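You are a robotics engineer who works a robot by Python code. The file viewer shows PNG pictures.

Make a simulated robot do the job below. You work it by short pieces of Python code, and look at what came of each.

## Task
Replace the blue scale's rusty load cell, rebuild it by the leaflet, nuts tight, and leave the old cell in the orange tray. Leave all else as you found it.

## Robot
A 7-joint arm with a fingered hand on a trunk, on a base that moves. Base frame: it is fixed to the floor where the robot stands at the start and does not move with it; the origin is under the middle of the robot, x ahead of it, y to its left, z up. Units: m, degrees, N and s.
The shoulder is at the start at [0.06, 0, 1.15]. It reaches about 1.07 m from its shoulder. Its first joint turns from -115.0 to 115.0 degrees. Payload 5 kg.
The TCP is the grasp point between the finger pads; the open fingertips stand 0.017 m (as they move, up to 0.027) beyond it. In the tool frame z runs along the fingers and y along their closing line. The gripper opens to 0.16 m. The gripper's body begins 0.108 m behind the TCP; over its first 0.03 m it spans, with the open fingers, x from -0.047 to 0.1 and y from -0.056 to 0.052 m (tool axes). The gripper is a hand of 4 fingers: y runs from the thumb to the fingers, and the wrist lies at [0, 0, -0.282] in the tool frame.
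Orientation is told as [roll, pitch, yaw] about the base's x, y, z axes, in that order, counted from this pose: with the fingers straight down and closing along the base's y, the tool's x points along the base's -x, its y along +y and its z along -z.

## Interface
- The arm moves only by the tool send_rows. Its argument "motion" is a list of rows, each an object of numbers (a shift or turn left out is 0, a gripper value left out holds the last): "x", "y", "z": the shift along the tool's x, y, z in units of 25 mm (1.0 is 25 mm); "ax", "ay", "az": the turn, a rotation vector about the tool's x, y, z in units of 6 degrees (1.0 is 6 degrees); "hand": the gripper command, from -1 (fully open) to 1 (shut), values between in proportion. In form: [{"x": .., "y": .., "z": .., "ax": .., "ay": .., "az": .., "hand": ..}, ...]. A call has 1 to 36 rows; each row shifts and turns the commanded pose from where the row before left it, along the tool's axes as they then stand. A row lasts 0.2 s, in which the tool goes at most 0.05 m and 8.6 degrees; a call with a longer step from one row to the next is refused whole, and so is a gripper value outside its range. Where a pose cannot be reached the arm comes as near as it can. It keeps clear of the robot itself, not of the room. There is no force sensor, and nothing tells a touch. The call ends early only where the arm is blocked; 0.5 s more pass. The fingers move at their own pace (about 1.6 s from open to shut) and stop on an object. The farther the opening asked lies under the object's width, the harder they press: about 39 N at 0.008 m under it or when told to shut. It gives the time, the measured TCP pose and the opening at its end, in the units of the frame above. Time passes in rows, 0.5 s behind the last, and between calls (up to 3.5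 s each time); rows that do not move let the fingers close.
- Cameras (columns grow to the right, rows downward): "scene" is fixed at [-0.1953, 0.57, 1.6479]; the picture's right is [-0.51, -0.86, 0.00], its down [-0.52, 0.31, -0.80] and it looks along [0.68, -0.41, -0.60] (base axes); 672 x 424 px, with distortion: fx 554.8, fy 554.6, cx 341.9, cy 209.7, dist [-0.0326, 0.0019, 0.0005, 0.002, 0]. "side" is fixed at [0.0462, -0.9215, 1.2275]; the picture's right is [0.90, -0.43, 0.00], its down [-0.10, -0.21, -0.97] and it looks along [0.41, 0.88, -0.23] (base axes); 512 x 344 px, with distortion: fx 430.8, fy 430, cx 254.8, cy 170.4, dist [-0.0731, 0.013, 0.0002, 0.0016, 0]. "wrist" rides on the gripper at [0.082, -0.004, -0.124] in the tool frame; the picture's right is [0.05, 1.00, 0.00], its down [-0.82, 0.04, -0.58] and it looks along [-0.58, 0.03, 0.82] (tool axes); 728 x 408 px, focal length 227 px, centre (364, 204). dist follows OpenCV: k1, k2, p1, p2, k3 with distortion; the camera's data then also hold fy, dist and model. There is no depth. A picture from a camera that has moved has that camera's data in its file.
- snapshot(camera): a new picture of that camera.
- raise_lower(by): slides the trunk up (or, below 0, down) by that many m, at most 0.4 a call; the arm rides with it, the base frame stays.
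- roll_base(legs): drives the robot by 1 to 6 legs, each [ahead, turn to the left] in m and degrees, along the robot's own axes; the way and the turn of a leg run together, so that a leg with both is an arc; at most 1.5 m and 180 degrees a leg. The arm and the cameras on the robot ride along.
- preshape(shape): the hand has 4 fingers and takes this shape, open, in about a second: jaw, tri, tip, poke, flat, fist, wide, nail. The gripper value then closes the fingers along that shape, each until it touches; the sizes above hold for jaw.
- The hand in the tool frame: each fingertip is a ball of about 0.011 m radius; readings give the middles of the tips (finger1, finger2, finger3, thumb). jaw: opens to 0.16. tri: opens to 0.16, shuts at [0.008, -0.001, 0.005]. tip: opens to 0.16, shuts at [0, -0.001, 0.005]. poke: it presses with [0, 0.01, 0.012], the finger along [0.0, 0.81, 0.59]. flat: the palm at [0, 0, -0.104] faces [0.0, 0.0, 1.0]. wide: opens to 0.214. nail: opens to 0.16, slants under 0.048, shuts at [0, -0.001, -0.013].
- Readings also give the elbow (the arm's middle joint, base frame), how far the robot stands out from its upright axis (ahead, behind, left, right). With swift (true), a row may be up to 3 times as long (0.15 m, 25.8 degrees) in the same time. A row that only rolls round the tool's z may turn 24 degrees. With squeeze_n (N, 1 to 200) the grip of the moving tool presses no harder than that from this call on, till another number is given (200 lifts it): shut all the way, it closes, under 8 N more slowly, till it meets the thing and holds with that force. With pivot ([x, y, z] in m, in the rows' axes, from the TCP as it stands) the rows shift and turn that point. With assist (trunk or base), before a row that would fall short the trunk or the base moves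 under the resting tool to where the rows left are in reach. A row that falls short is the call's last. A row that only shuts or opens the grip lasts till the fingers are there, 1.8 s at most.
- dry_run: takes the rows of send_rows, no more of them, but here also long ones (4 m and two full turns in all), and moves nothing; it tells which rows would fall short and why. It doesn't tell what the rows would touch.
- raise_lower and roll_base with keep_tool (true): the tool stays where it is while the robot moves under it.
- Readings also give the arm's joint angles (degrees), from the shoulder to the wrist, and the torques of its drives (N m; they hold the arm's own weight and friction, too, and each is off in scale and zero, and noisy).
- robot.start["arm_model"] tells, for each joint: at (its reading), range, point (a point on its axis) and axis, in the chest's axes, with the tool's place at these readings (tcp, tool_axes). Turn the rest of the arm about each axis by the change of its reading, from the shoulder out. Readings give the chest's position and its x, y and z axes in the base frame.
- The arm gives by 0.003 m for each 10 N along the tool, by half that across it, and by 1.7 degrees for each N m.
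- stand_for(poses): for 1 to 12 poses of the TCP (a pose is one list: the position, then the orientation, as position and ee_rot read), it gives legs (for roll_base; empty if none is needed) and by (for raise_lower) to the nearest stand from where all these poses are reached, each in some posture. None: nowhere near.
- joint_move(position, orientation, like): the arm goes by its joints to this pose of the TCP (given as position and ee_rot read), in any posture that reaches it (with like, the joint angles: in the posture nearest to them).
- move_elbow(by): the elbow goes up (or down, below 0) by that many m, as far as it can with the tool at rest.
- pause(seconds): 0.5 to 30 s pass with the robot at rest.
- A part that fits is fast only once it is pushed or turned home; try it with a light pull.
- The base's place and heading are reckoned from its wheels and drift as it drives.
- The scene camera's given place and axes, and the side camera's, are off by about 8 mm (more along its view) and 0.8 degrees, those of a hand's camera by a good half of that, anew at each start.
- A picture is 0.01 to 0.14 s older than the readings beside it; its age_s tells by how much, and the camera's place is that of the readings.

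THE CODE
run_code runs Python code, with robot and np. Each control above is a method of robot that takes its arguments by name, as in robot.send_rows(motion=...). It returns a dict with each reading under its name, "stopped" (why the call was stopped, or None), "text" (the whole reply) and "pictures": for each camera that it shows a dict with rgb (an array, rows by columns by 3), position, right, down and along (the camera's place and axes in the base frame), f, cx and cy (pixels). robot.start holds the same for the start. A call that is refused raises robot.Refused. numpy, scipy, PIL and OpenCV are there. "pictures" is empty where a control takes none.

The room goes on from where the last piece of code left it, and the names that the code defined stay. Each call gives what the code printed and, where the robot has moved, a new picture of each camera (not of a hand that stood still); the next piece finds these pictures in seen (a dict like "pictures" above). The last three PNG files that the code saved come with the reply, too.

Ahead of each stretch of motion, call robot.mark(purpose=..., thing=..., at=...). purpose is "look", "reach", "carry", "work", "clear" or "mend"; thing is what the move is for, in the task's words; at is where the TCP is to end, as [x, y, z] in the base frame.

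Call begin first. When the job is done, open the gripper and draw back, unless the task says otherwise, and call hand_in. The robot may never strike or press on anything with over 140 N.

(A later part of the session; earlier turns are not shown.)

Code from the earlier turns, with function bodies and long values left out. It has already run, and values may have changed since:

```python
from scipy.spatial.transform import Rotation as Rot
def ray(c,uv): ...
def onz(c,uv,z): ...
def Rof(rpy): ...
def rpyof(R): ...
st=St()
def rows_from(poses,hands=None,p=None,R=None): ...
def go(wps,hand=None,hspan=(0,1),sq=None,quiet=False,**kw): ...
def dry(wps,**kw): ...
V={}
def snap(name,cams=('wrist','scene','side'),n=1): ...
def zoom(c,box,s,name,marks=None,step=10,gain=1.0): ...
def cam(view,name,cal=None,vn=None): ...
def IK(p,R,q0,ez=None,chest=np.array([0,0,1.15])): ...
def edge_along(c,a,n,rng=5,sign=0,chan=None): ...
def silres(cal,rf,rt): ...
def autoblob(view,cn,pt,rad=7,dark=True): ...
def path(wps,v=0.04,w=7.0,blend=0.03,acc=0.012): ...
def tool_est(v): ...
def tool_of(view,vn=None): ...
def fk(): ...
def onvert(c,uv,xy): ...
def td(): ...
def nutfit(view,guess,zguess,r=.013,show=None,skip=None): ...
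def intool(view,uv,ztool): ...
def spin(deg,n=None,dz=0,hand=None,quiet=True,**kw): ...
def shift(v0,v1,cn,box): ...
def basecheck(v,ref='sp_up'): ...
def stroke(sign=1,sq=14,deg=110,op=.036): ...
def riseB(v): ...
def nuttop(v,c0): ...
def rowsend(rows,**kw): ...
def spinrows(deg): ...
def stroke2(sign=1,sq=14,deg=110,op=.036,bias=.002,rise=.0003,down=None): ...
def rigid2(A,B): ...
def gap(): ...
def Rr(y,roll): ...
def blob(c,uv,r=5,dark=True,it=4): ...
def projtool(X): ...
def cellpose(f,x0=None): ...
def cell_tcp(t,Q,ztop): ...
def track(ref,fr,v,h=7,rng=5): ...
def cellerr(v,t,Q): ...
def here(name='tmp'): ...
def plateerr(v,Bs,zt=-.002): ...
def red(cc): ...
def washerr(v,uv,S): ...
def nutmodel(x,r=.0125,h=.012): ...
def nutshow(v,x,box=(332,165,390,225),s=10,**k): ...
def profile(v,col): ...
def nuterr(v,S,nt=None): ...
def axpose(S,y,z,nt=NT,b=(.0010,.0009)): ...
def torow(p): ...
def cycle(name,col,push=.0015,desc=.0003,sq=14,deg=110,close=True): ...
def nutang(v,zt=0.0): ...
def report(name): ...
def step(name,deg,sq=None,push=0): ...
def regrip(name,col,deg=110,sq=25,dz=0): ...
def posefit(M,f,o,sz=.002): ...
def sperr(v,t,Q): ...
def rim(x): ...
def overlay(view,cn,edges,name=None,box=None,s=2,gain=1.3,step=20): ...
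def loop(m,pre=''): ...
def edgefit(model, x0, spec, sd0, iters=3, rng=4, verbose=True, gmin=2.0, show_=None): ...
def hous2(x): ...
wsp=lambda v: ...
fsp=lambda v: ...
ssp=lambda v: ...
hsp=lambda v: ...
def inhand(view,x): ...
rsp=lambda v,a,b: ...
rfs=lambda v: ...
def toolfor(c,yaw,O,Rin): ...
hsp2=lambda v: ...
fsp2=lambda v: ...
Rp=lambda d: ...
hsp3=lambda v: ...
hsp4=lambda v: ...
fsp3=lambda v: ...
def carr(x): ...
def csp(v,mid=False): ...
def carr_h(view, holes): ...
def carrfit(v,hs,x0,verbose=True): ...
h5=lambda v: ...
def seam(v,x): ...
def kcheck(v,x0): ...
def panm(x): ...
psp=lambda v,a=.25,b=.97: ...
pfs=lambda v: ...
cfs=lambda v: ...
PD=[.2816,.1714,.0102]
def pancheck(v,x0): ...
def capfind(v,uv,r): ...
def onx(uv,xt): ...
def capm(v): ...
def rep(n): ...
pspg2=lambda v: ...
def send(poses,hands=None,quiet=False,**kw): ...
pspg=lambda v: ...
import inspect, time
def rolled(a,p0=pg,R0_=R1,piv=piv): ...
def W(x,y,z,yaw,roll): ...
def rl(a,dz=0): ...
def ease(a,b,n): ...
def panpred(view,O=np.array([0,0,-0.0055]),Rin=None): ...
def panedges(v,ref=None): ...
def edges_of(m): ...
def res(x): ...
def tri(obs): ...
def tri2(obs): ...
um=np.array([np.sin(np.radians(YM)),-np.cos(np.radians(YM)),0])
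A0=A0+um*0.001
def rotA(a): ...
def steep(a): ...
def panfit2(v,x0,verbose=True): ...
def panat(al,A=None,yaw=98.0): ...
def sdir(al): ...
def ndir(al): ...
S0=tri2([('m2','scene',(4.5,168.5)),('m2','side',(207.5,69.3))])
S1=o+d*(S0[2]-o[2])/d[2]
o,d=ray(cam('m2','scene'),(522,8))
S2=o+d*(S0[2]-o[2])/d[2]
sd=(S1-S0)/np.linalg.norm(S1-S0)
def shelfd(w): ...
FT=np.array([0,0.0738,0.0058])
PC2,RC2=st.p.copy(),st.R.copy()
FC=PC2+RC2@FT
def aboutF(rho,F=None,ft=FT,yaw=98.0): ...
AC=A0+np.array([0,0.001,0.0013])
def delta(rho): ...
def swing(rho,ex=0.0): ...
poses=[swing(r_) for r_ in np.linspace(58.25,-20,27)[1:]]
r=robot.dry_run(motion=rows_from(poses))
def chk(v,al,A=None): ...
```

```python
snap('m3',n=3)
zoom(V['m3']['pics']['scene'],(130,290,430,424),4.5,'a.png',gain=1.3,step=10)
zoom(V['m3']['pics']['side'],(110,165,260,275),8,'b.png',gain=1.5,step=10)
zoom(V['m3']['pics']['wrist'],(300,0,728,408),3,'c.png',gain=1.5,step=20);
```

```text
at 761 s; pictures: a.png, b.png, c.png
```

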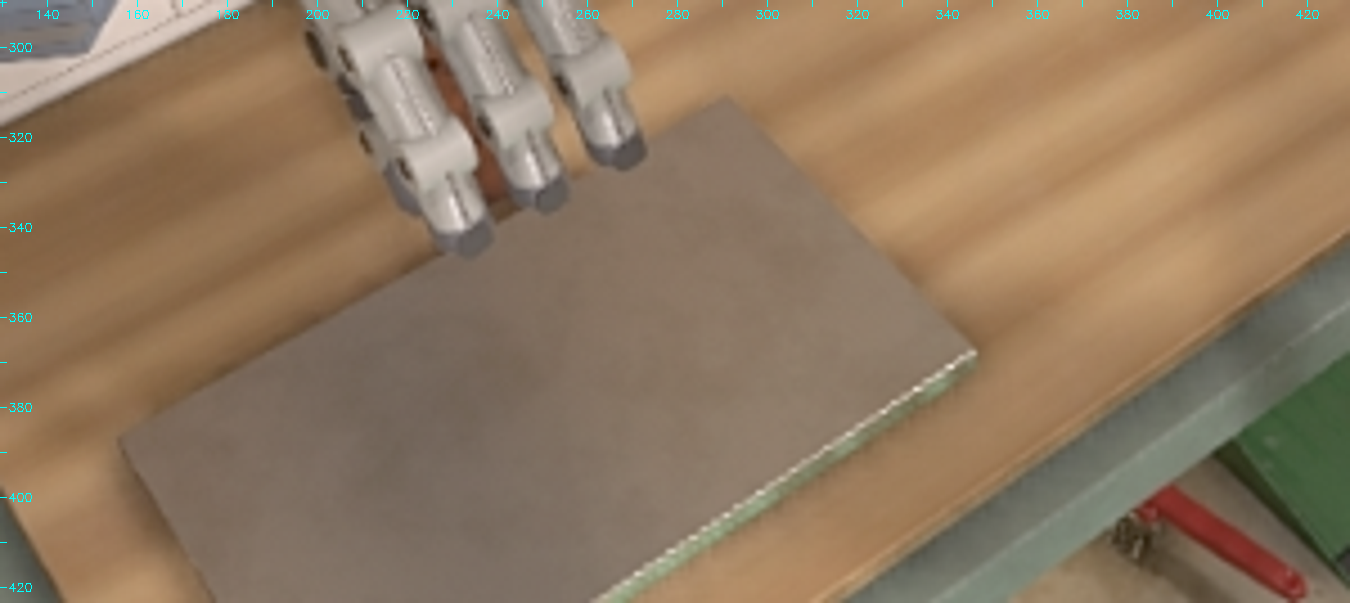

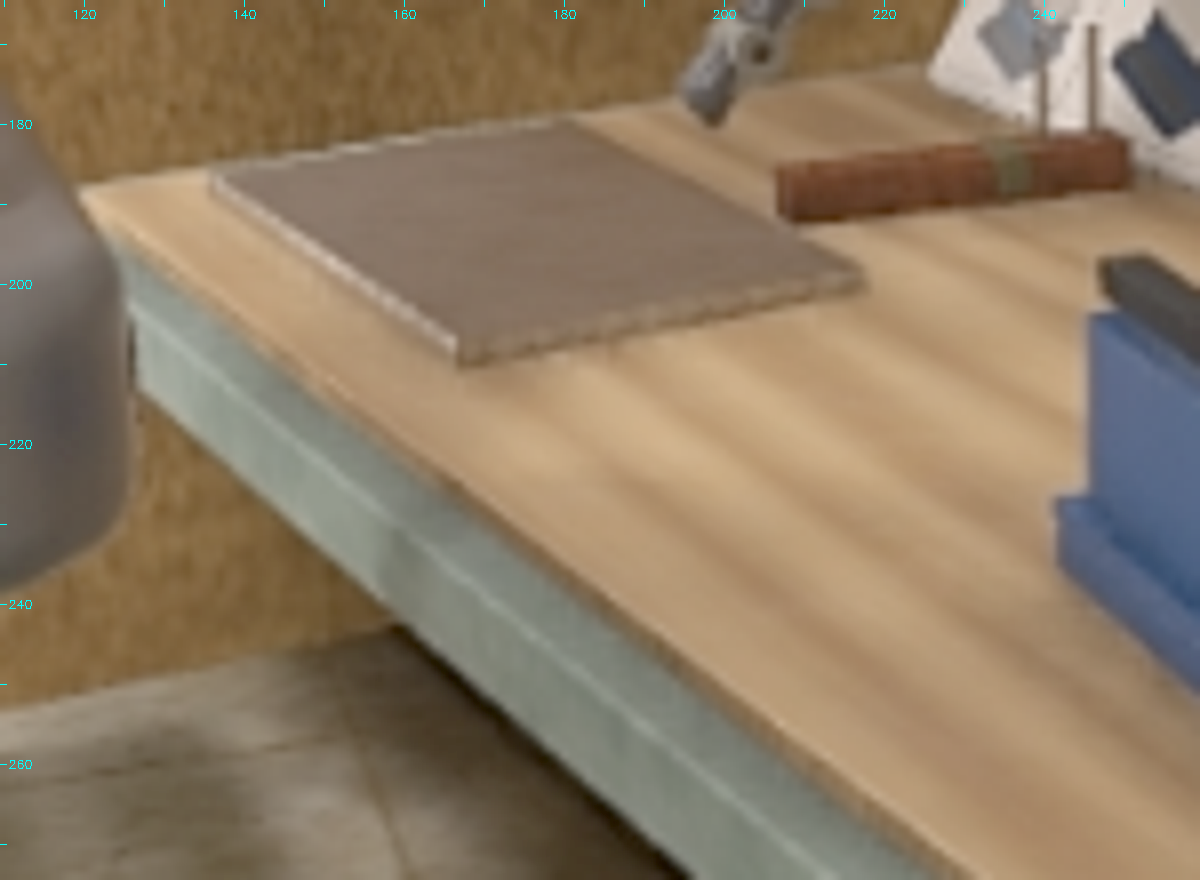

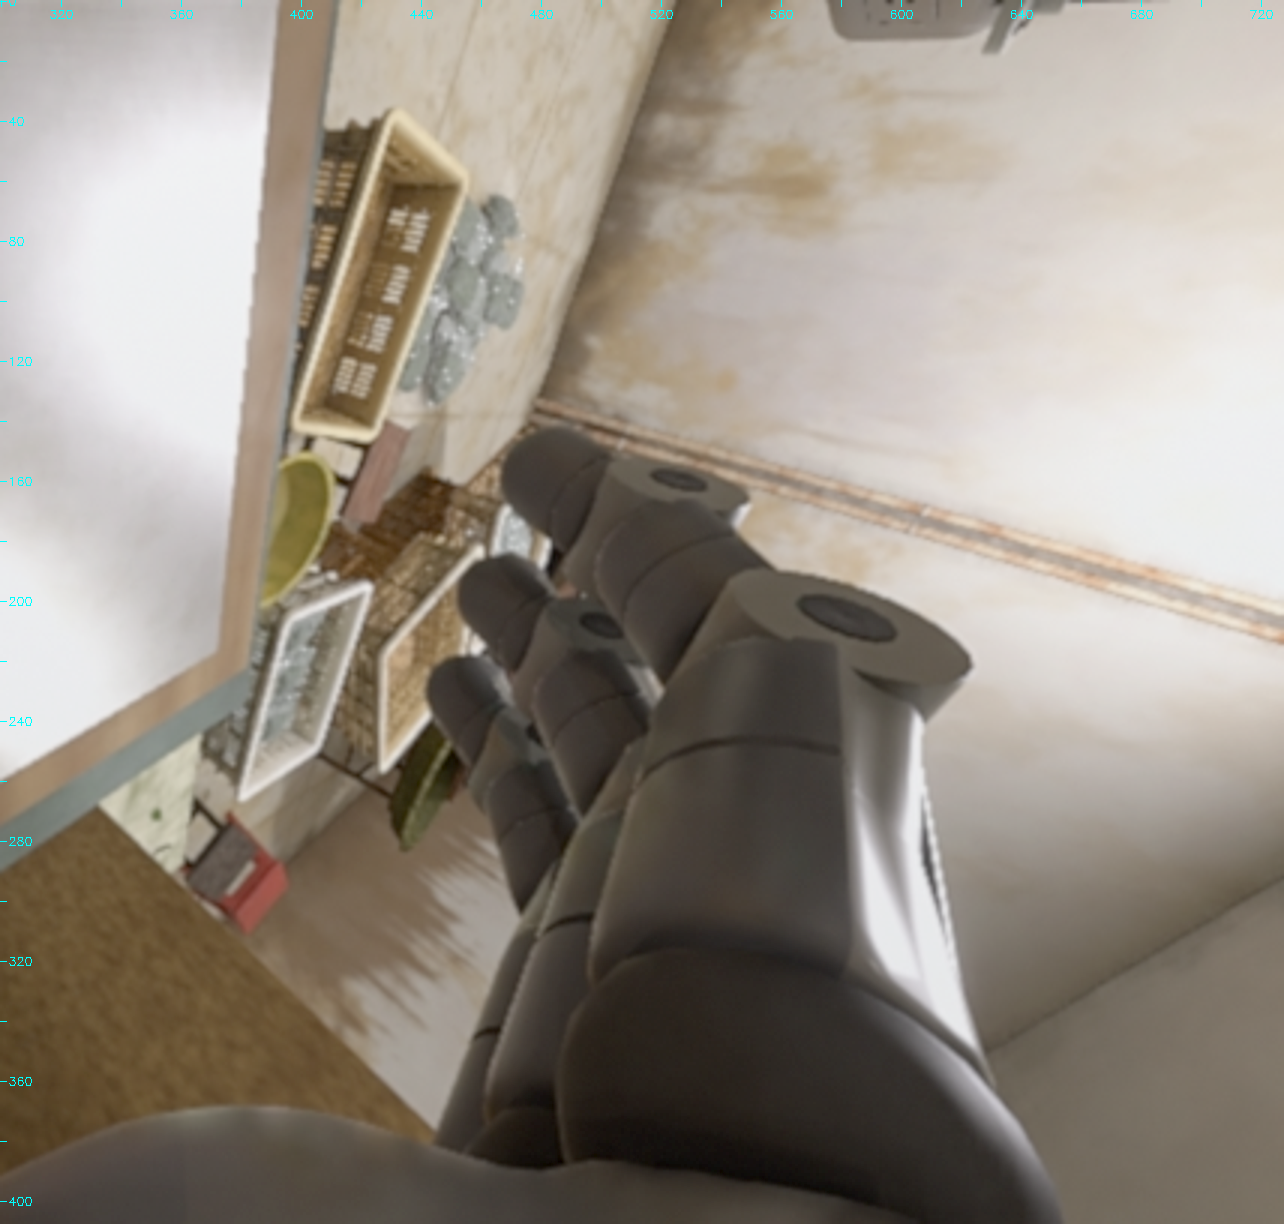

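```python
cs,cd,cw=cam('m3','scene'),cam('m3','side'),cam('m3','wrist')
for uv in [(291.3,310.5),(346.3,367.3),(155.7,387)]: print(onz(cs,uv,0.8422))
x0=np.r_[0.371,0.401,0.8422,0,0,98,PD]
def pflat(v,x0,wr=True):
    sp=[(v,'scene','--','-+',.1,.9,15),(v,'scene','--','+-',.6,.95,12),(v,'scene','+-','++',.05,.4,8),(v,'scene','b-+','b++',.05,.45,12),(v,'side','b-+','b++',.1,.9,10),(v,'side','b-+','b--',.1,.9,10),(v,'side','+-','++',.1,.9,10)]
    return edgefit(panm,x0,sp,[.005,.005,.001,.1,.1,2,1e-5,1e-5,1e-5],iters=4,rng=4,gmin=1.)
XF=pflat('m3',x0);m=panm(XF)
for k in ['--','-+','++','+-']: print(k,m[k].round(4))
# bench front edges: lines seen in scene and side
def plane(c,a,b):
    o,d1=ray(c,a);_,d2=ray(c,b);n=np.cross(d1,d2);n/=np.linalg.norm(n);return n,n@o
def line2(p1,p2,ys=(0.4,0.2,0.0)):
    out=[]
    for y in ys:
        A=np.array([p1[0],p2[0],[0,1,0]]);out.append(np.linalg.solve(A,[p1[1],p2[1],y]))
    return np.array(out).round(4)
zoom(V['m3']['pics']['scene'],(300,330,480,424),7,'a.png',gain=1.5,step=10)
zoom(V['m3']['pics']['side'],(120,180,260,300),8,'b.png',gain=1.5,step=10);
```

```text
[0.4887 0.2744 0.8422]
[0.3202 0.2513 0.8422]
[0.4502 0.5528 0.8422]
x [ 0.383   0.4017  0.8437 -0.0555 -0.8018 98.1534  0.2816  0.1714  0.0102]
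   [('sc--|-+', 15, -0.01, 0.24), ('sc--|+-', 12, -0.04, 0.15), ('sc+-|++', 8, -0.06, 0.24), ('scb-+|b++', 12, 0.57, 0.72), ('sib-+|b++', 10, -1.22, 0.77), ('sib-+|b--', 10, -0.21, 0.18), ('si+-|++', 10, -0.11, 0.15)]
-- [0.4878 0.2745 0.8418]
-+ [0.3182 0.2502 0.8416]
++ [0.2782 0.5289 0.8455]
+- [0.4479 0.5532 0.8457]
at 761 s; pictures: a.png, b.png
```

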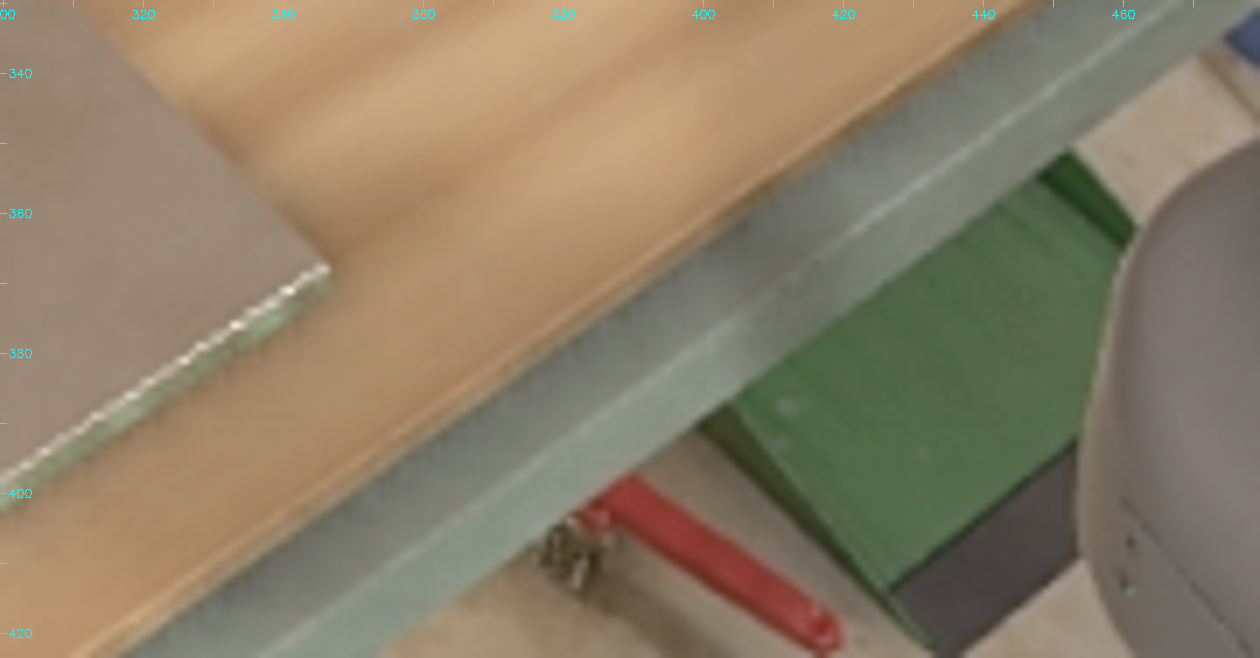

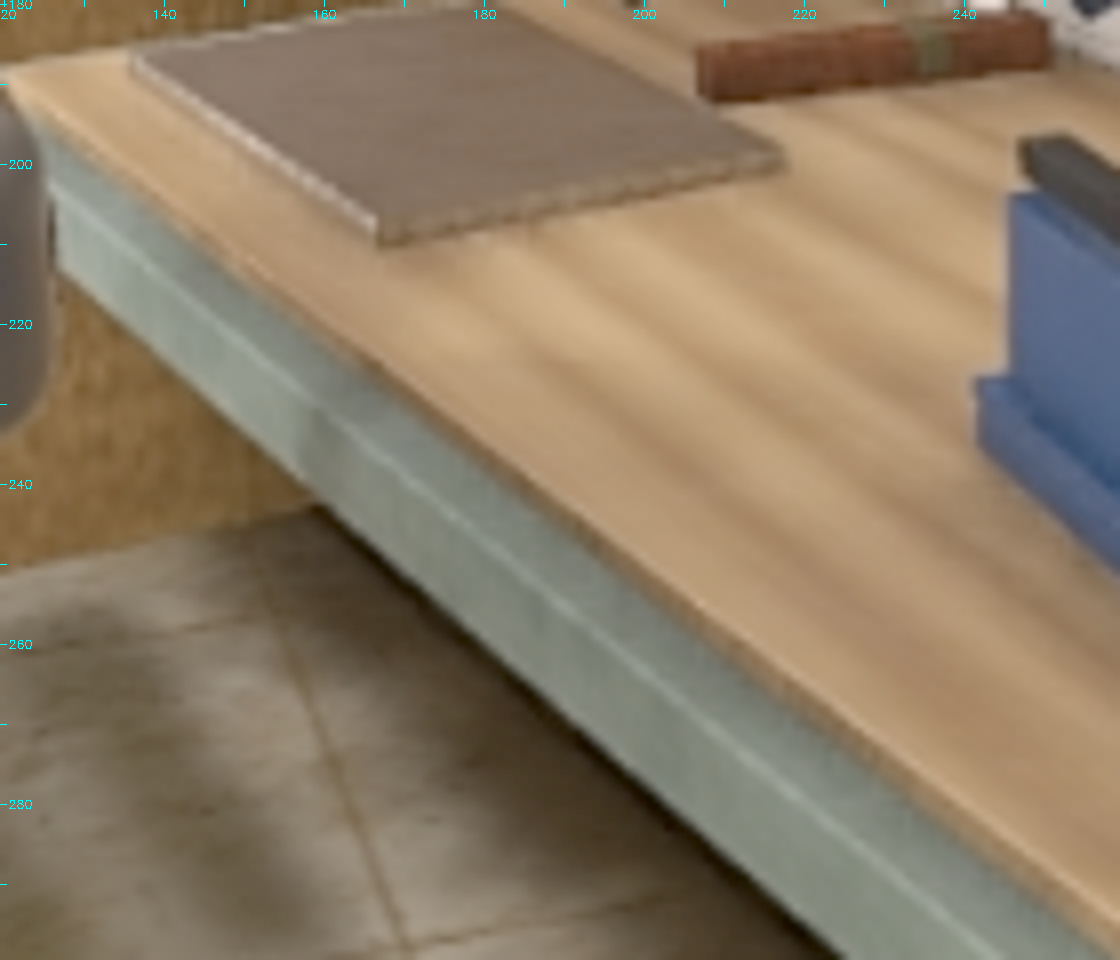

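```python
L={'wood top':(((310.2,423.1),(445.2,329.9)),((150.75,212.6),(259.25,295.1))),
'wood bottom':(((315.5,423.4),(449.5,329.9)),((150.75,214.75),(258.25,298.25))),
'green top':(((336.9,423.4),(468.1,329.9)),((127,203.9),(245.1,299.1))),
'green bottom':(((353.1,423.4),(479.2,330.6)),((127,213.5),(225.1,299.1)))}
for k,(a,b) in L.items():
    print(k,line2(plane(cs,*a),plane(cd,*b)).tolist())
for uv in [(411,2),(404,70),(388,190),(383,222)]: print(onz(cw,uv,0.832).round(3),onz(cw,uv,0.82).round(3))
print(onz(cw,(380,218),0.832), onz(cw,(383,225),0.82))
print(robot.start['text'] if 'text' in robot.start else robot.start.keys())
```

```text
wood top [[0.2602, 0.4, 0.8257], [0.285, 0.2, 0.8284], [0.3098, 0.0, 0.8312]]
wood bottom [[0.2549, 0.4, 0.8244], [0.281, 0.2, 0.8255], [0.3072, 0.0, 0.8266]]
green top [[0.2385, 0.4, 0.8134], [0.2624, 0.2, 0.8186], [0.2862, 0.0, 0.8237]]
green bottom [[0.2359, 0.4, 0.7817], [0.2629, 0.2, 0.783], [0.2899, 0.0, 0.7844]]
[0.276 0.262 0.832] [0.26  0.258 0.82 ]
[0.263 0.323 0.832] [0.247 0.322 0.82 ]
[0.24  0.493 0.832] [0.222 0.503 0.82 ]
[0.233 0.56  0.832] [0.215 0.575 0.82 ]
[0.245  0.5472 0.832 ] [0.2123 0.5827 0.82  ]
clock: 0.0
position: [0.0787, -0.4719, 1.1013]
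ee_rot: [0.0, 0.0, 0.0]
gripper_width: 0.16
shape: jaw
fingertips: [[0.0301, 0.0899, 0.0072], [-0.0002, 0.09, 0.0063], [-0.0296, 0.0893, 0.0064], [0.0002, -0.0914, 0.0049]]
joint angles: [39.0, 15.4, -56.0, 107.2, -7.4, 76.3, 148.4]
joint torques: [1.16, -11.15, -4.55, -7.99, -0.05, -0.05, -0.05]
elbow: [0.1363, -0.1011, 1.518]
trunk travel left (down, up): [-0.759, 0.231]
robot x, y, heading: [0.0043, -0.0, -0.1]
stands out: [0.302, 0.302, 0.345, 0.579]
chest position: [0.0002, -0.0002, 1.1502]
chest axes: [[1.0, 0.0, 0.0], [0.0, 1.0, 0.0001], [0.0, -0.0001, 1.0]]
at 761 s; pictures: none, as the robot has not moved
```

```python
for uv in [(183,104),(195,151),(10,96),(10,170)]: print('cell',onz(cw,uv,0.853).round(3))
for z in (0.93,0.97,1.0): print('chest',[onz(cs,uv,z).round(3) for uv in [(453,400),(462,358),(490,343)]])
def pose(p,R): return [float(v) for v in p]+[float(v) for v in rpyof(R)]
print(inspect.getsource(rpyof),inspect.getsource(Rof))
pinch=np.array([0.2168,0.378,0.837])
P_=[pose(pinch-um*0.05,Rr(98,-75)),pose(pinch,Rr(98,-75)),pose([0.26,0.385,0.94],Rr(98,-40)),pose([0.35,0.39,1.02],Rr(98,0))]
Q_=[pose([0.578,-0.17,1.10],Rr(-2,-20)),pose([0.580,-0.058,0.945],Rr(-2,-70))]
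for nm,ps in [('pinch',P_),('lay',Q_),('all',P_+Q_)]:
    r=robot.stand_for(poses=ps);print(nm,r['text'])
```

```text
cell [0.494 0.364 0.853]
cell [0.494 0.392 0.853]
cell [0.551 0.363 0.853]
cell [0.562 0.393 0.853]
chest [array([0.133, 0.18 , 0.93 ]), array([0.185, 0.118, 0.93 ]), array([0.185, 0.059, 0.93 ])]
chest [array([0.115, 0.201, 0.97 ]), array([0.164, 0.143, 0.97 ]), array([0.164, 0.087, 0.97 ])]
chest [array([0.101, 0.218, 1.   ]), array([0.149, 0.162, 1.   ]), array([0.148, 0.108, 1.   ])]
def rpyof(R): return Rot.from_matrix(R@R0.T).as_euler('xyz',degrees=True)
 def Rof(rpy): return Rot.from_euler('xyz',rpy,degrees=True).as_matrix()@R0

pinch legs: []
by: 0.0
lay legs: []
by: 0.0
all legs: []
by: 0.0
at 761 s; pictures: scene, wrist, side
```

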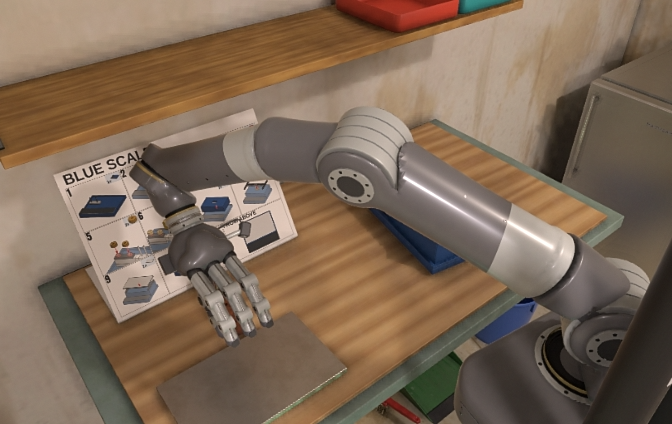

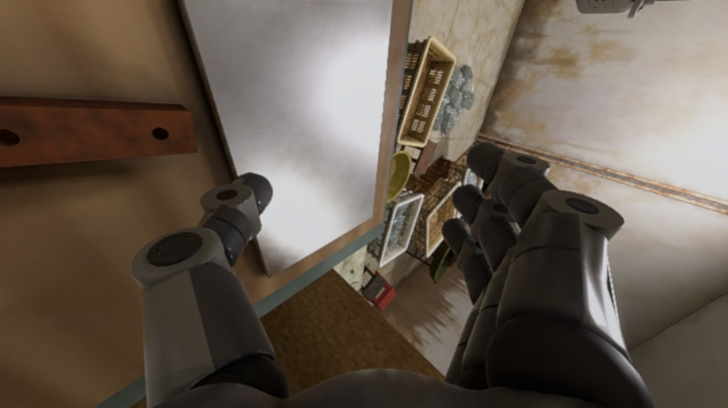

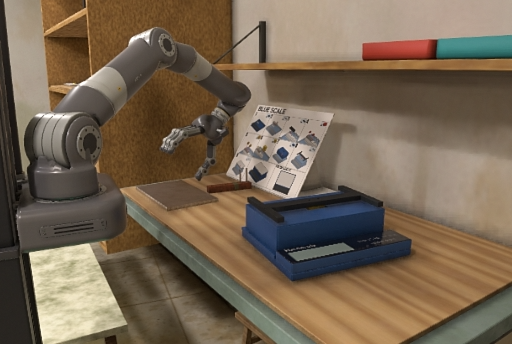

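```python
import json
print(json.dumps(robot.start['arm_model'])[:2500])
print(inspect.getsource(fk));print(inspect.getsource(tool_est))
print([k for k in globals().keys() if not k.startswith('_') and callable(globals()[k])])
```

```text
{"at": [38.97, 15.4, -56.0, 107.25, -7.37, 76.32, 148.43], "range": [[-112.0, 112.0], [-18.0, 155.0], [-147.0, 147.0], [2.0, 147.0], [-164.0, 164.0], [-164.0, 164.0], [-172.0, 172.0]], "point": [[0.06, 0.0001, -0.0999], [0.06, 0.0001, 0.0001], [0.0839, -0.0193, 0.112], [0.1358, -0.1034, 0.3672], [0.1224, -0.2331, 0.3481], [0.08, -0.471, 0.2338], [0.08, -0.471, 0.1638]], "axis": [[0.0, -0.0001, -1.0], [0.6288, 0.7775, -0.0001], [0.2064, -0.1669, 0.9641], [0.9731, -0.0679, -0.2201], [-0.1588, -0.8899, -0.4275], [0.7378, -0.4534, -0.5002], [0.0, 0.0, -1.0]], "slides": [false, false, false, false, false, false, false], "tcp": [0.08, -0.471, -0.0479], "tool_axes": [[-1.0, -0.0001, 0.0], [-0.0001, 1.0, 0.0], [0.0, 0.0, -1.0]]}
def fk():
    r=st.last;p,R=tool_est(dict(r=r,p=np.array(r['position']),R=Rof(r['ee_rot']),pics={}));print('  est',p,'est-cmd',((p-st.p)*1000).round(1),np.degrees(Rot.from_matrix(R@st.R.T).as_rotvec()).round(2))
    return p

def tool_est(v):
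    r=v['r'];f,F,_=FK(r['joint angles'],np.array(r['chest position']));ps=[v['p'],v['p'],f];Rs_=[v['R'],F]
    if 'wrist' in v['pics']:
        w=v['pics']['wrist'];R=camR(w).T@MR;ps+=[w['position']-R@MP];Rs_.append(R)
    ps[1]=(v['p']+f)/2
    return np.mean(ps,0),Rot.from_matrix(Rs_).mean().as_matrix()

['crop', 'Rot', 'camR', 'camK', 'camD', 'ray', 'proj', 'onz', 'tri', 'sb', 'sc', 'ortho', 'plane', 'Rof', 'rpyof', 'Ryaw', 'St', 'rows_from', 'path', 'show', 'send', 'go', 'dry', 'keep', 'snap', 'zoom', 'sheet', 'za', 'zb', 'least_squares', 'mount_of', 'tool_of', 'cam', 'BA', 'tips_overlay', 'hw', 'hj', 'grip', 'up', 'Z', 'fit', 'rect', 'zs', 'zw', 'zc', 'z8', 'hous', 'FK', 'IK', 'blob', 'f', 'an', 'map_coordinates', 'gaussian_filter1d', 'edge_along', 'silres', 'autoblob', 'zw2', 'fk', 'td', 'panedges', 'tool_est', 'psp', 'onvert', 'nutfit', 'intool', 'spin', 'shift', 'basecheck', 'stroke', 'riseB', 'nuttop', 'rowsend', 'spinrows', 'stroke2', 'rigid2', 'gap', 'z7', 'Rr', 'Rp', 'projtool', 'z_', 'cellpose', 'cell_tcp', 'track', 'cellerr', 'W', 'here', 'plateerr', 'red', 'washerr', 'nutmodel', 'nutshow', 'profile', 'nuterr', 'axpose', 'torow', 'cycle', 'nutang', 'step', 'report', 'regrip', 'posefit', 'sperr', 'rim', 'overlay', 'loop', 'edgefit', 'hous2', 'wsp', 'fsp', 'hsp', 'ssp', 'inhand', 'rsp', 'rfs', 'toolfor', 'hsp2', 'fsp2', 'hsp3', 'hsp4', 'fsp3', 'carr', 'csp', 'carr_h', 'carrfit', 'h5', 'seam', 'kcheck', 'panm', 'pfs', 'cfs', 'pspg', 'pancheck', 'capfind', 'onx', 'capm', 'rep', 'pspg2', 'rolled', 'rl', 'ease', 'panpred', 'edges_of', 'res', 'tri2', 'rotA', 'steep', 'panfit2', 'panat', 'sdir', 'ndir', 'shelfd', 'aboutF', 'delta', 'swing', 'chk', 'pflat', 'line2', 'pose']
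at 761 s; pictures: none, as the robot has not moved
```

```python
AM=robot.start['arm_model'];QA=np.array(AM['at']);RG=np.array(AM['range']);PTS=np.array(AM['point']);AXS=np.array(AM['axis']);AXS=AXS/np.linalg.norm(AXS,axis=1)[:,None]
def fkj(q,chest):
    R=np.eye(3);t=np.zeros(3);ps=[];ax=[]
    for i in range(7):
        ps.append(R@PTS[i]+t);ax.append(R@AXS[i])
        Q=Rot.from_rotvec(AXS[i]*np.radians(q[i]-QA[i])).as_matrix();t=t+R@(PTS[i]-Q@PTS[i]);R=R@Q
    p=R@np.array(AM['tcp'])+t;Rt=R@np.array(AM['tool_axes']).T
    ps=np.array(ps);ax=np.array(ax);J=np.vstack([np.cross(ax,p-ps).T,ax.T])
    return p+chest,Rt,J,ps+chest
def ikj(p,R,q0,chest,it=60,mid=0.0,fix=None):
    q=np.array(q0,float)
    for k in range(it):
        f,F,J,_=fkj(q,chest);e=np.r_[p-f,0.3*Rot.from_matrix(R@F.T).as_rotvec()];J=J.copy();J[3:]*=.3
        if np.linalg.norm(e)<2e-4 and (mid==0 or k>15): break
        w=np.ones(7)
        if fix is not None: w[fix]=0
        for _ in range(3):
            Jw=J*w;dq=Jw.T@np.linalg.solve(Jw@Jw.T+1e-4*np.eye(6),e)
            if mid and k<15:
                z=(q-RG.mean(1))/(np.ptp(RG,axis=1)/2);g=-mid*z**5;dq+=(np.eye(7)-np.linalg.pinv(Jw)@Jw)@(g*w)
            dq=np.degrees(dq);dq*=min(1,15/np.abs(dq).max());bad=((q+dq<RG[:,0])&(dq<0)&(q<=RG[:,0]+1e-6))|((q+dq>RG[:,1])&(dq>0)&(q>=RG[:,1]-1e-6))
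            if not (bad&(w>0)).any(): break
            w[bad]=0
        q=np.clip(q+dq,RG[:,0],RG[:,1])
    f,F,J,ps=fkj(q,chest);e=np.r_[p-f,0.3*Rot.from_matrix(R@F.T).as_rotvec()]
    return q,np.linalg.norm(e),ps
CH=np.array(st.last['chest position']);q=st.last['joint angles'];f,F,_,ps=fkj(q,CH);print(f,rpyof(F),st.last['position'],ps.round(3),st.last['elbow'])
rng_=np.random.default_rng(0)
def sols(p,R,chest,n=60):
    out=[]
    for i in range(n):
        q,e,ps=ikj(p,R,rng_.uniform(RG[:,0],RG[:,1]),chest)
        if e<1e-3: out.append((q,ps))
    out.sort(key=lambda a:(np.sign(a[0][5]),a[0][0]));return out
for q,ps in sols(pinch,Rr(98,-75),CH): print(q.round(0),'elbow',ps[3].round(2))
```

```text
[0.4228 0.4063 0.9383] [44.119  -0.2624 97.5815] [0.4219, 0.4045, 0.9392] [[0.061 0.001 0.99 ]
 [0.061 0.001 1.09 ]
 [0.126 0.07  1.156]
 [0.301 0.24  1.28 ]
 [0.409 0.313 1.259]
 [0.617 0.431 1.14 ]
 [0.569 0.425 1.09 ]] [0.3008, 0.2386, 1.2788]
[-112.   51.   -3.  130.  127.  -86. -155.] elbow [-0.06  0.3   1.3 ]
[ -63.   67.   44.  130.  147. -157. -112.] elbow [0.2  0.34 1.21]
[ -63.   68.   45.  130.  149. -159. -109.] elbow [0.21 0.34 1.21]
[ -93.   53.   16.  130. -119.  105.  -31.] elbow [0.04 0.33 1.29]
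[ -87.   54.   21.  130. -124.  112.  -34.] elbow [0.06 0.34 1.29]
[ -76.   58.   31.  130. -138.  127.  -42.] elbow [0.12 0.34 1.26]
[ -64.   66.   43.  130. -164.  153.  -63.] elbow [0.19 0.34 1.22]
at 761 s; pictures: none, as the robot has not moved
```

```python
def fam(p,R,chest,n=40):
    S=sols(np.array(p,float),R,chest,n);out=[]
    for sg in (1,-1):
        Q=np.array([np.r_[q,ps[3]] for q,ps in S if np.sign(q[5])==sg and q[3]>0])
        if len(Q):
            Q=Q[np.argsort(Q[:,2])]
            for row in Q[np.unique(np.linspace(0,len(Q)-1,4).astype(int))]: print('    ',row[:7].round(0),'elbow',row[7:].round(2))
for nm,p_,R_ in [('pre',pinch-um*0.05,Rr(98,-80)),('pinch',pinch,Rr(98,-80)),('up',[0.23,0.38,0.97],Rr(98,-65)),('mid',[0.40,0.22,1.03],Rr(50,-60)),('hover',[0.58,-0.07,1.03],Rr(-2,-60)),('hover45',[0.58,-0.08,1.04],Rr(-2,-45)),('lay',[0.58,-0.058,0.945],Rr(-2,-80)),('lay65',[0.58,-0.058,0.945],Rr(-2,-65))]:
    print(nm,'wrist',(np.array(p_)-R_[:,2]*.282).round(3));fam(p_,R_,CH)
```

```text
pre wrist [-0.108  0.332  0.886]
     [-112.   55.    5.  126. -105.  100.  -29.] elbow [-0.07  0.31  1.28]
     [-112.   55.    5.  126. -105.  100.  -29.] elbow [-0.07  0.31  1.28]
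     [-112.   55.    5.  126. -105.  101.  -29.] elbow [-0.07  0.31  1.28]
     [ -79.   66.   37.  126. -150.  149.  -55.] elbow [0.11 0.37 1.22]
     [ -92.   60.   24.  126.  141. -125. -131.] elbow [0.03 0.35 1.26]
     [ -90.   60.   26.  126.  142. -128. -128.] elbow [0.04 0.35 1.25]
pinch wrist [-0.058  0.339  0.886]
     [-112.   55.   -3.  128. -106.   92.  -25.] elbow [-0.06  0.32  1.28]
     [-108.   55.    2.  128. -109.   97.  -26.] elbow [-0.04  0.32  1.28]
     [ -86.   59.   22.  128. -131.  122.  -38.] elbow [0.07 0.35 1.26]
     [ -74.   64.   34.  128. -152.  144.  -52.] elbow [0.14 0.36 1.23]
     [-112.   55.   -3.  128.  130.  -92. -150.] elbow [-0.06  0.32  1.28]
     [-112.   55.   -2.  128.  130.  -93. -150.] elbow [-0.06  0.32  1.28]
     [ -71.   66.   36.  128.  145. -150. -114.] elbow [0.16 0.36 1.22]
     [ -67.   69.   40.  128.  155. -164. -102.] elbow [0.18 0.35 1.2 ]
up wrist [-0.023  0.344  1.089]
     [-111.   20.   -8.  138.  -96.   79.  -46.] elbow [0.   0.16 1.44]
     [-109.   20.   -6.  138.  -97.   79.  -46.] elbow [0.01 0.16 1.44]
     [ -76.   23.   29.  138. -108.   95.  -49.] elbow [0.09 0.18 1.43]
     [ -42.   47.   70.  138. -146.  139.  -73.] elbow [0.25 0.22 1.34]
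     [ -74.   23.   31.  138.  129.  -96. -172.] elbow [0.09 0.18 1.43]
     [ -72.   24.   34.  138.  129.  -97. -171.] elbow [0.1  0.19 1.43]
     [ -46.   40.   64.  138.  136. -126. -154.] elbow [0.21 0.21 1.38]
mid wrist [0.213 0.377 1.171]
code254:22: RuntimeWarning: divide by zero encountered in scalar divide
  dq=np.degrees(dq);dq*=min(1,15/np.abs(dq).max());bad=((q+dq<RG[:,0])&(dq<0)&(q<=RG[:,0]+1e-6))|((q+dq>RG[:,1])&(dq>0)&(q>=RG[:,1]-1e-6))
     [ -98.  138. -147.  128.   25.  132.  154.] elbow [0.04 0.29 0.83]
     [ -99.  137. -146.  128.   25.  131.  155.] elbow [0.04 0.29 0.83]
     [-71.  14.  -4. 128. -84.  91. -64.] elbow [0.11 0.13 1.46]
     [-30.  18.  42. 128. -97. 104. -65.] elbow [0.18 0.1  1.45]
     [-112.   20.  -49.  128.  154.  -78.  156.] elbow [0.03 0.16 1.44]
     [-60.  14.   8. 128. 149. -94. 172.] elbow [0.12 0.12 1.46]
     [  -5.   37.   74.  128.  156. -135. -154.] elbow [0.3  0.06 1.39]
     [ 75. -18. 139. 128. 153. -81. 159.] elbow [0.05 0.15 1.45]
hover wrist [0.589 0.174 1.171]
     [ -44.  126. -146.  100.   25.  134.  171.] elbow [0.32 0.21 0.89]
     [-47.  37. -38. 100. -63.  85. -82.] elbow [0.25 0.17 1.38]
     [ -3.  33.  20. 100. -98. 111. -77.] elbow [0.3  0.02 1.4 ]
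     [  23.   45.   57.  100. -133.  142.  -89.] elbow [ 0.34 -0.08  1.35]
     [ -44.  126. -147.  100.  -56. -134.   90.] elbow [0.32 0.21 0.89]
     [ -67.   60.  -75.  100. -163.  -73.  116.] elbow [0.23 0.3  1.27]
     [  15.   39.   44.  100.  154. -127. -171.] elbow [ 0.32 -0.04  1.37]
     [  27.   51.   65.  100.  164. -156. -146.] elbow [ 0.35 -0.11  1.32]
hover45 wrist [0.587 0.119 1.239]
     [ -39.  118. -147.  101.   20.  149.  154.] elbow [0.35 0.21 0.93]
     [ -61.   92. -112.  101.   23.   98. -162.] elbow [0.28 0.32 1.09]
     [-41.  28. -36. 101. -53.  80. -89.] elbow [0.23 0.12 1.42]
     [  39.   51.   77.  100. -134.  142.  -93.] elbow [ 0.32 -0.16  1.33]
     [ -55.  104. -123.  101.  -78. -114.   79.] elbow [0.31 0.29 1.02]
     [ -66.   73.  -97.  101. -123.  -82.   85.] elbow [0.25 0.32 1.2 ]
     [  26.   33.   50.  101.  153. -111.  172.] elbow [ 0.28 -0.07  1.4 ]
     [  40.   57.   83.  100.  164. -156. -149.] elbow [ 0.34 -0.18  1.3 ]
lay wrist [0.59  0.22  0.994]
     [ -71.   92.  -79.   96.  -12.   77. -105.] elbow [0.22 0.35 1.07]
     [-61.  69. -55.  96. -48.  81. -79.] elbow [0.27 0.31 1.21]
     [ -11.   52.   15.   96. -117.  128.  -72.] elbow [0.38 0.08 1.3 ]
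     [   0.   56.   31.   96. -139.  147.  -83.] elbow [0.4  0.02 1.28]
     [ -47.  144. -147.   96.  -64. -127.  101.] elbow [0.25 0.17 0.8 ]
     [ -71.   94.  -81.   96. -146.  -77.  116.] elbow [0.22 0.35 1.05]
     [ -23.   51.   -1.   96.  155. -115. -172.] elbow [0.36 0.13 1.3 ]
     [  -0.   56.   30.   96.  159. -145. -146.] elbow [0.4  0.02 1.28]
lay65 wrist [0.589 0.197 1.064]
     [ -69.  109. -103.  100.   22.   90. -141.] elbow [0.23 0.33 0.97]
     [-64.  66. -64. 100. -27.  71. -91.] elbow [0.25 0.31 1.23]
     [-43.  47. -30. 100. -66.  84. -70.] elbow [0.3  0.19 1.33]
     [   5.   48.   34.  100. -117.  124.  -71.] elbow [ 0.37 -0.    1.32]
     [ -47.  137. -145.  100.  -52. -134.  100.] elbow [0.27 0.19 0.83]
     [ -70.  104.  -98.  100. -112.  -85.   94.] elbow [0.23 0.34 1.  ]
     [-27.  43.  -9. 100. 155. -95. 171.] elbow [0.32 0.13 1.35]
     [  20.   61.   58.  100.  164. -161. -133.] elbow [ 0.4  -0.09  1.26]
at 761 s; pictures: none, as the robot has not moved
```

```python
TH=np.array([0,-0.074,0.0045])
far=np.array([0.3835,0.4018,0])+um*0.0857
def thumbat(s,z,roll):
    R=Rr(98,roll);t=far+um*s;t=np.array([t[0],t[1]+0.001,z]);return t-R@TH,R
w1=[thumbat(0.016,0.868,24),thumbat(0.016,0.8462,13)]
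w2=[thumbat(0.0107-0.102,0.8462,13)]
dry(w1+w2,v=0.012,w=5,blend=0.004)
robot.mark(purpose='reach',thing='pan',at=[float(v) for v in w1[-1][0].round(3)])
go(w1,v=0.012,w=5,blend=0.008)
snap('s1');p,R=tool_of('s1');print('thumb',p+R@V['s1']['tips'][3])
```

```text
17 every row is in reach
fingertips at the last pose, as now bent (base frame): [[0.24, 0.351, 0.876], [0.237, 0.381, 0.876], [0.232, 0.41, 0.875], [0.378, 0.401, 0.845]]
t 763.3 pos [0.4141, 0.4062, 0.8661] rot [13.0, -0.1, 98.1] w 0.1236 stopped None
  err mm [ 0.289  -0.8599 -1.131 ] q [-76.2, 46.4, -44.6, 94.1, 17.3, 81.1, 165.7] tq [0.3, -21.72, -9.72, -5.15, 0.02, 0.35, -0.17]
thumb [0.4853 0.4161 0.8455]
at 763 s; pictures: scene, wrist, side
```

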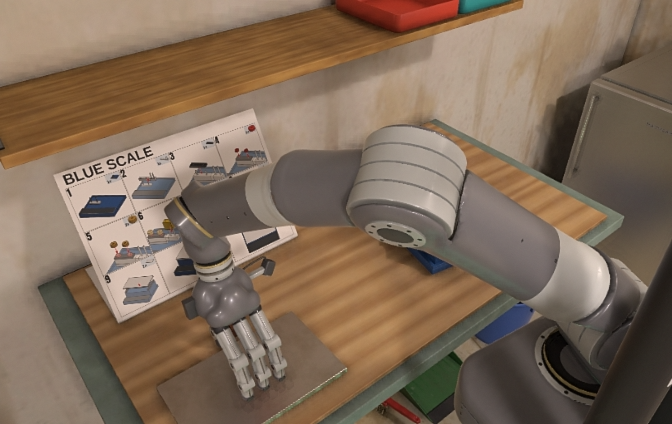

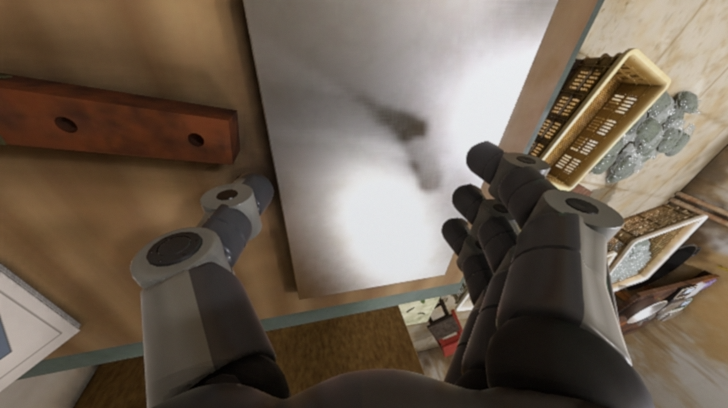

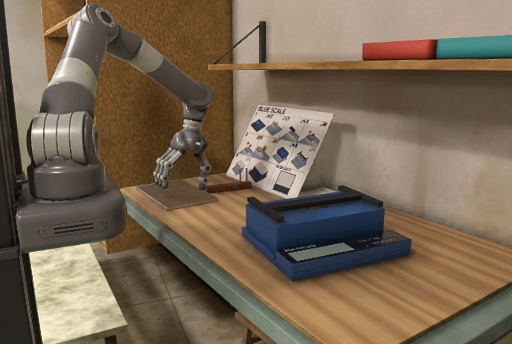

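```python
robot.mark(purpose='work',thing='pan',at=[float(v) for v in w2[0][0].round(3)])
go([thumbat(0.0107-0.075,0.8462,13)],v=0.011,acc=0.003)
snap('s2',n=2);p,R=tool_of('s2');print('thumb',p+R@V['s2']['tips'][3])
c=np.array([0.3835,0.4018,0.8422])-um*0.074
def pw(v,x0,extra=()):
    sp=[(v,'wrist','--','+-',.25,.4,10),(v,'wrist','--','+-',.62,.95,10),(v,'wrist','-+','++',.25,.42,12),(v,'wrist','+-','++',.05,.8,20),(v,'scene','--','-+',.05,.95,15),(v,'side','b-+','b--',.1,.9,10)]+list(extra)
    x=edgefit(panm,x0,sp,[.008,.008,.001,.3,.3,3,1e-5,1e-5,1e-5],iters=5,rng=6,gmin=1.)
    overlay(v,'wrist',edges_of(panm(x))[:4],'a.png',None,1.6);return x
XS=pw('s2',np.r_[c,0,0,98.1,PD])
```

```text
t 765.7 pos [0.3361, 0.396, 0.8668] rot [12.3, -0.1, 98.2] w 0.1244 stopped None
  err mm [ 1.8075  0.1157 -0.431 ] q [-93.9, 46.1, -58.1, 107.0, 26.6, 80.0, 162.0] tq [0.85, -16.84, -8.89, -3.76, 0.05, 1.71, -0.06]
thumb [0.4079 0.4063 0.8467]
x [ 0.3126  0.3913  0.8412  0.391   0.4679 99.1702  0.2816  0.1714  0.0102]
   [('wr--|+-', 10, -0.09, 0.16), ('wr--|+-', 10, -0.04, 0.13), ('wr-+|++', 12, 0.13, 0.9), ('wr+-|++', 20, 0.03, 0.17), ('sc--|-+', 15, -0.17, 0.82), ('sib-+|b--', 10, -0.3, 0.13)]
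at 766 s; pictures: scene, wrist, side, a.png
```

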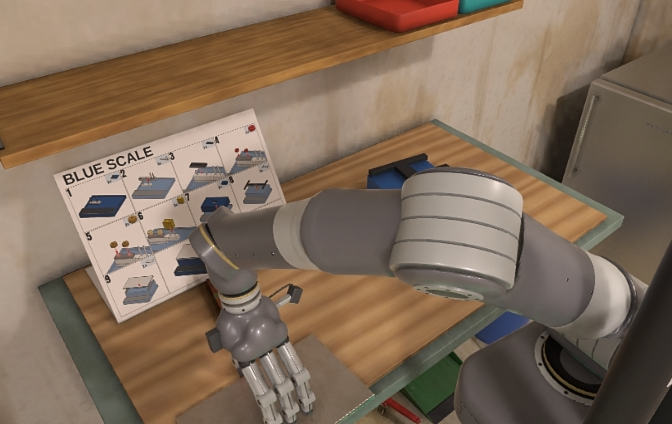

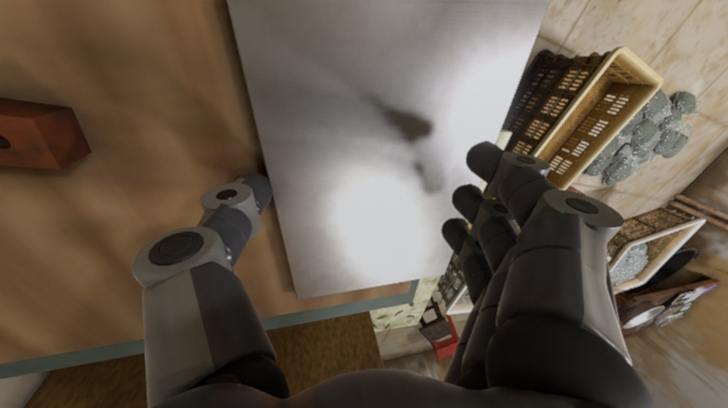

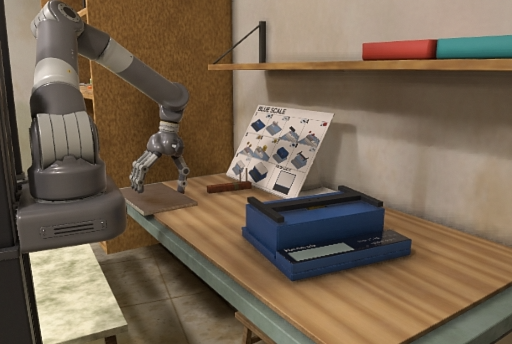

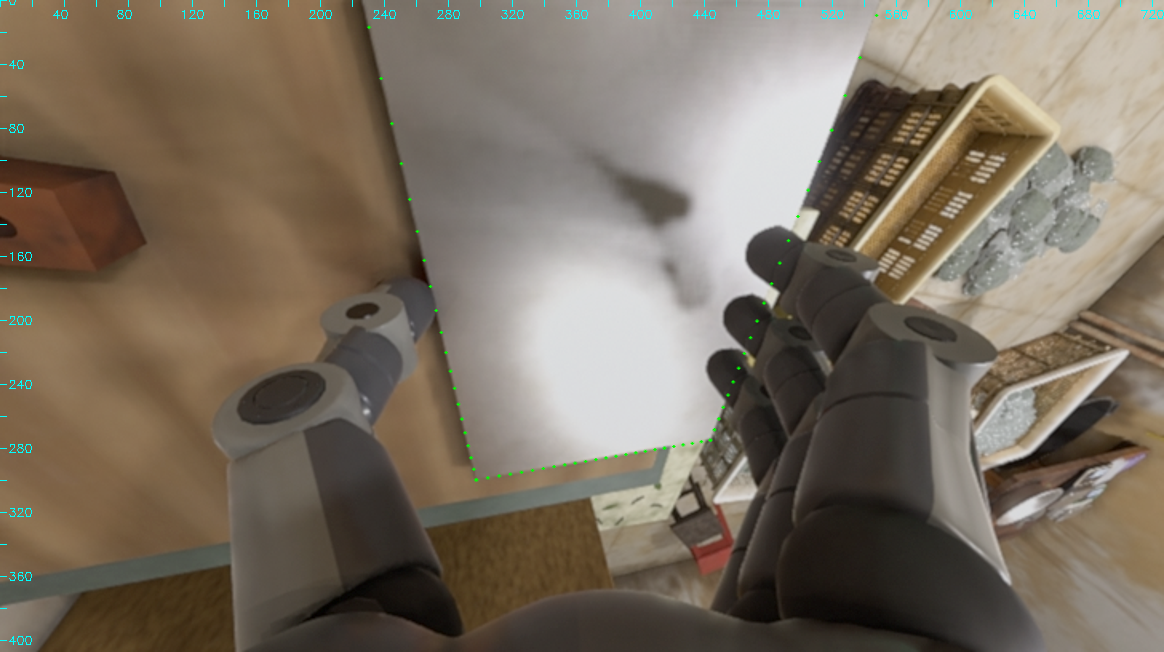

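```python
c2=cam('s2','wrist');print([onz(c2,uv,z).round(3) for uv,z in [((410.5,285),.832),((408.5,295),.832),((418,282),.826),((413,302),.826)]])
go([thumbat(0.0107-0.106,0.8455,13)],v=0.008,acc=0.003)
snap('s3',n=2);p,R=tool_of('s3');print('thumb',p+R@V['s3']['tips'][3])
XS=pw('s3',np.r_[XS[:3]-um*0.031,0,0,99.5,PD])
```

```text
[array([0.237, 0.545, 0.832]), array([0.233, 0.567, 0.832]), array([0.222, 0.548, 0.826]), array([0.213, 0.595, 0.826])]
t 767.0 pos [0.3044, 0.3911, 0.8657] rot [12.5, 0.0, 98.1] w 0.1239 stopped None
  err mm [ 0.8058 -0.47   -0.831 ] q [-98.7, 44.0, -59.3, 111.7, 27.8, 77.7, 163.9] tq [0.17, -16.02, -9.04, -4.31, 0.18, 1.43, 0.0]
thumb [0.3735 0.4009 0.8462]
x [ 0.2797  0.3852  0.8412  0.309   0.5822 99.5261  0.2816  0.1714  0.0102]
   [('wr--|+-', 10, -0.03, 0.14), ('wr--|+-', 10, -0.07, 0.21), ('wr-+|++', 12, 0.04, 1.27), ('wr+-|++', 20, -0.02, 0.25), ('sc--|-+', 15, -0.19, 1.02), ('sib-+|b--', 10, -0.33, 1.07)]
at 767 s; pictures: scene, wrist, side, a.png
```

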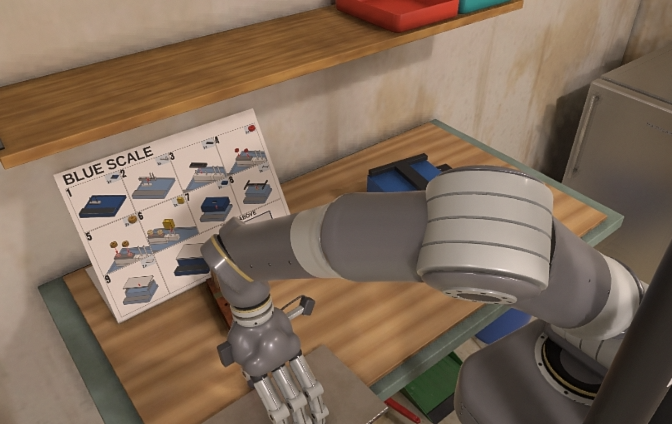

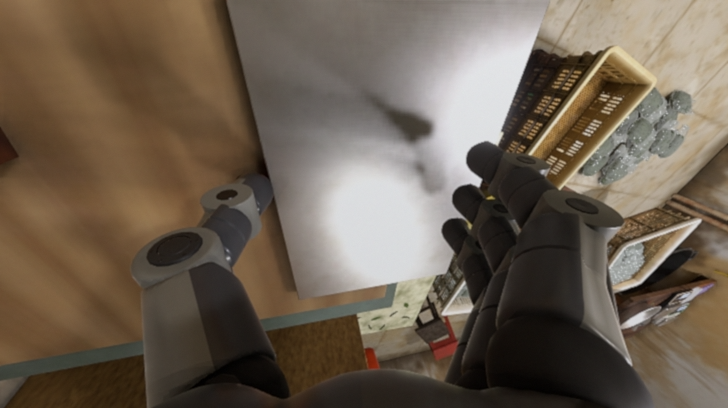

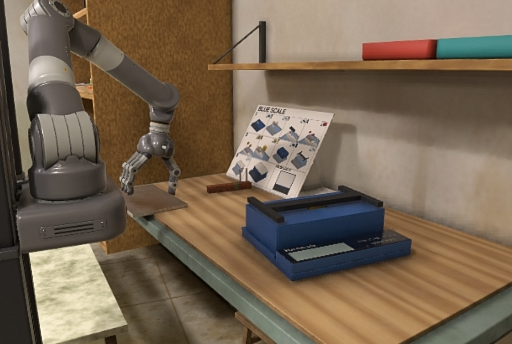

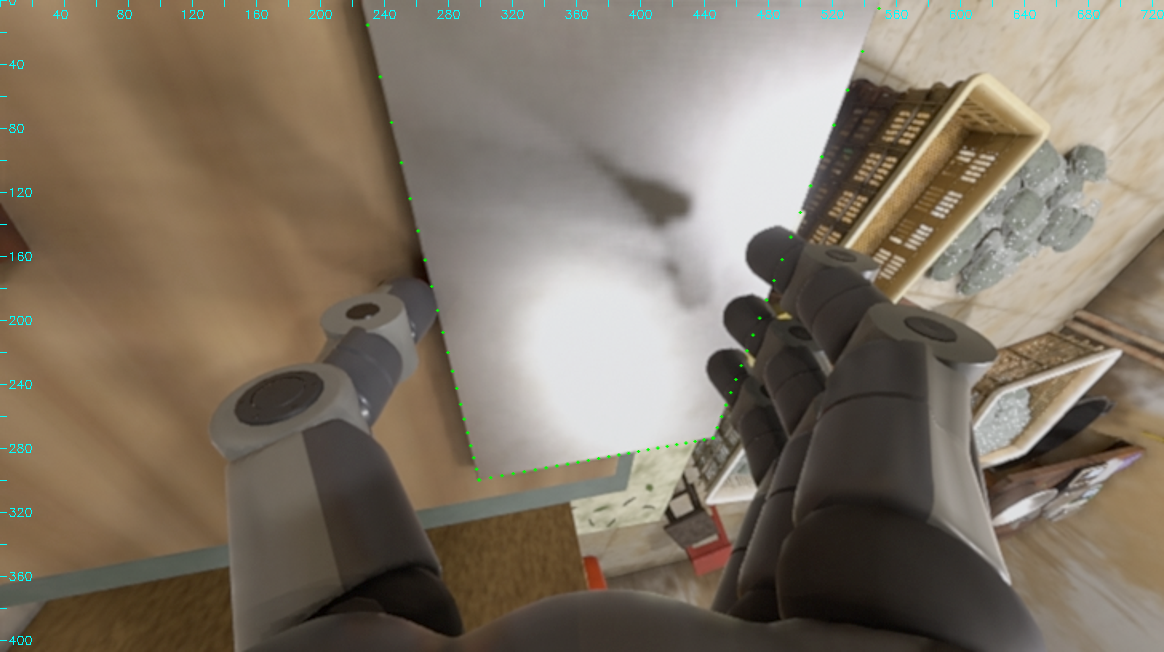

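```python
print('basket corner a',tri2([('s3','wrist',(613,46)),('s1','wrist',(631,47)),('m3','wrist',(431,37)),('e3b','wrist',(586,44))]).round(3))
print('basket corner b',tri2([('s3','wrist',(656,82)),('s1','wrist',(672,80)),('m3','wrist',(455,60)),('e3b','wrist',(621,75))]).round(3))
print('red thing',tri2([('s3','wrist',(447,352)),('s1','wrist',(450,353)),('m3','wrist',(388,300))]).round(3))
c3=cam('s3','wrist');print('orange ray',ray(c3,(370,358)),onz(c3,(370,358),0.0))
print('floor corner',onz(cam('m3','wrist'),(479,133),0),onz(cam('m3','wrist'),(525,0),0))
zoom(V['s3']['pics']['wrist'],(330,260,500,408),6,'a.png',gain=1.4)
zoom(V['s3']['pics']['wrist'],(480,0,728,260),4,'b.png',gain=1.2,step=20)
zoom(V['n0']['pics']['wrist'],(480,0,728,408),3,'c.png',gain=1.2,step=20);
```

```text
basket corner a [-0.64   0.131  0.279]
basket corner b [-0.937  0.184  0.292]
red thing [-0.756  2.054  0.416]
orange ray (array([0.3479, 0.312 , 0.987 ]), array([-0.2781,  0.903 , -0.3275])) [-0.4905  3.0338  0.    ]
floor corner [-2.7666  0.7779  0.    ] [-2.5798 -0.5196  0.    ]
at 767 s; pictures: a.png, b.png, c.png
```

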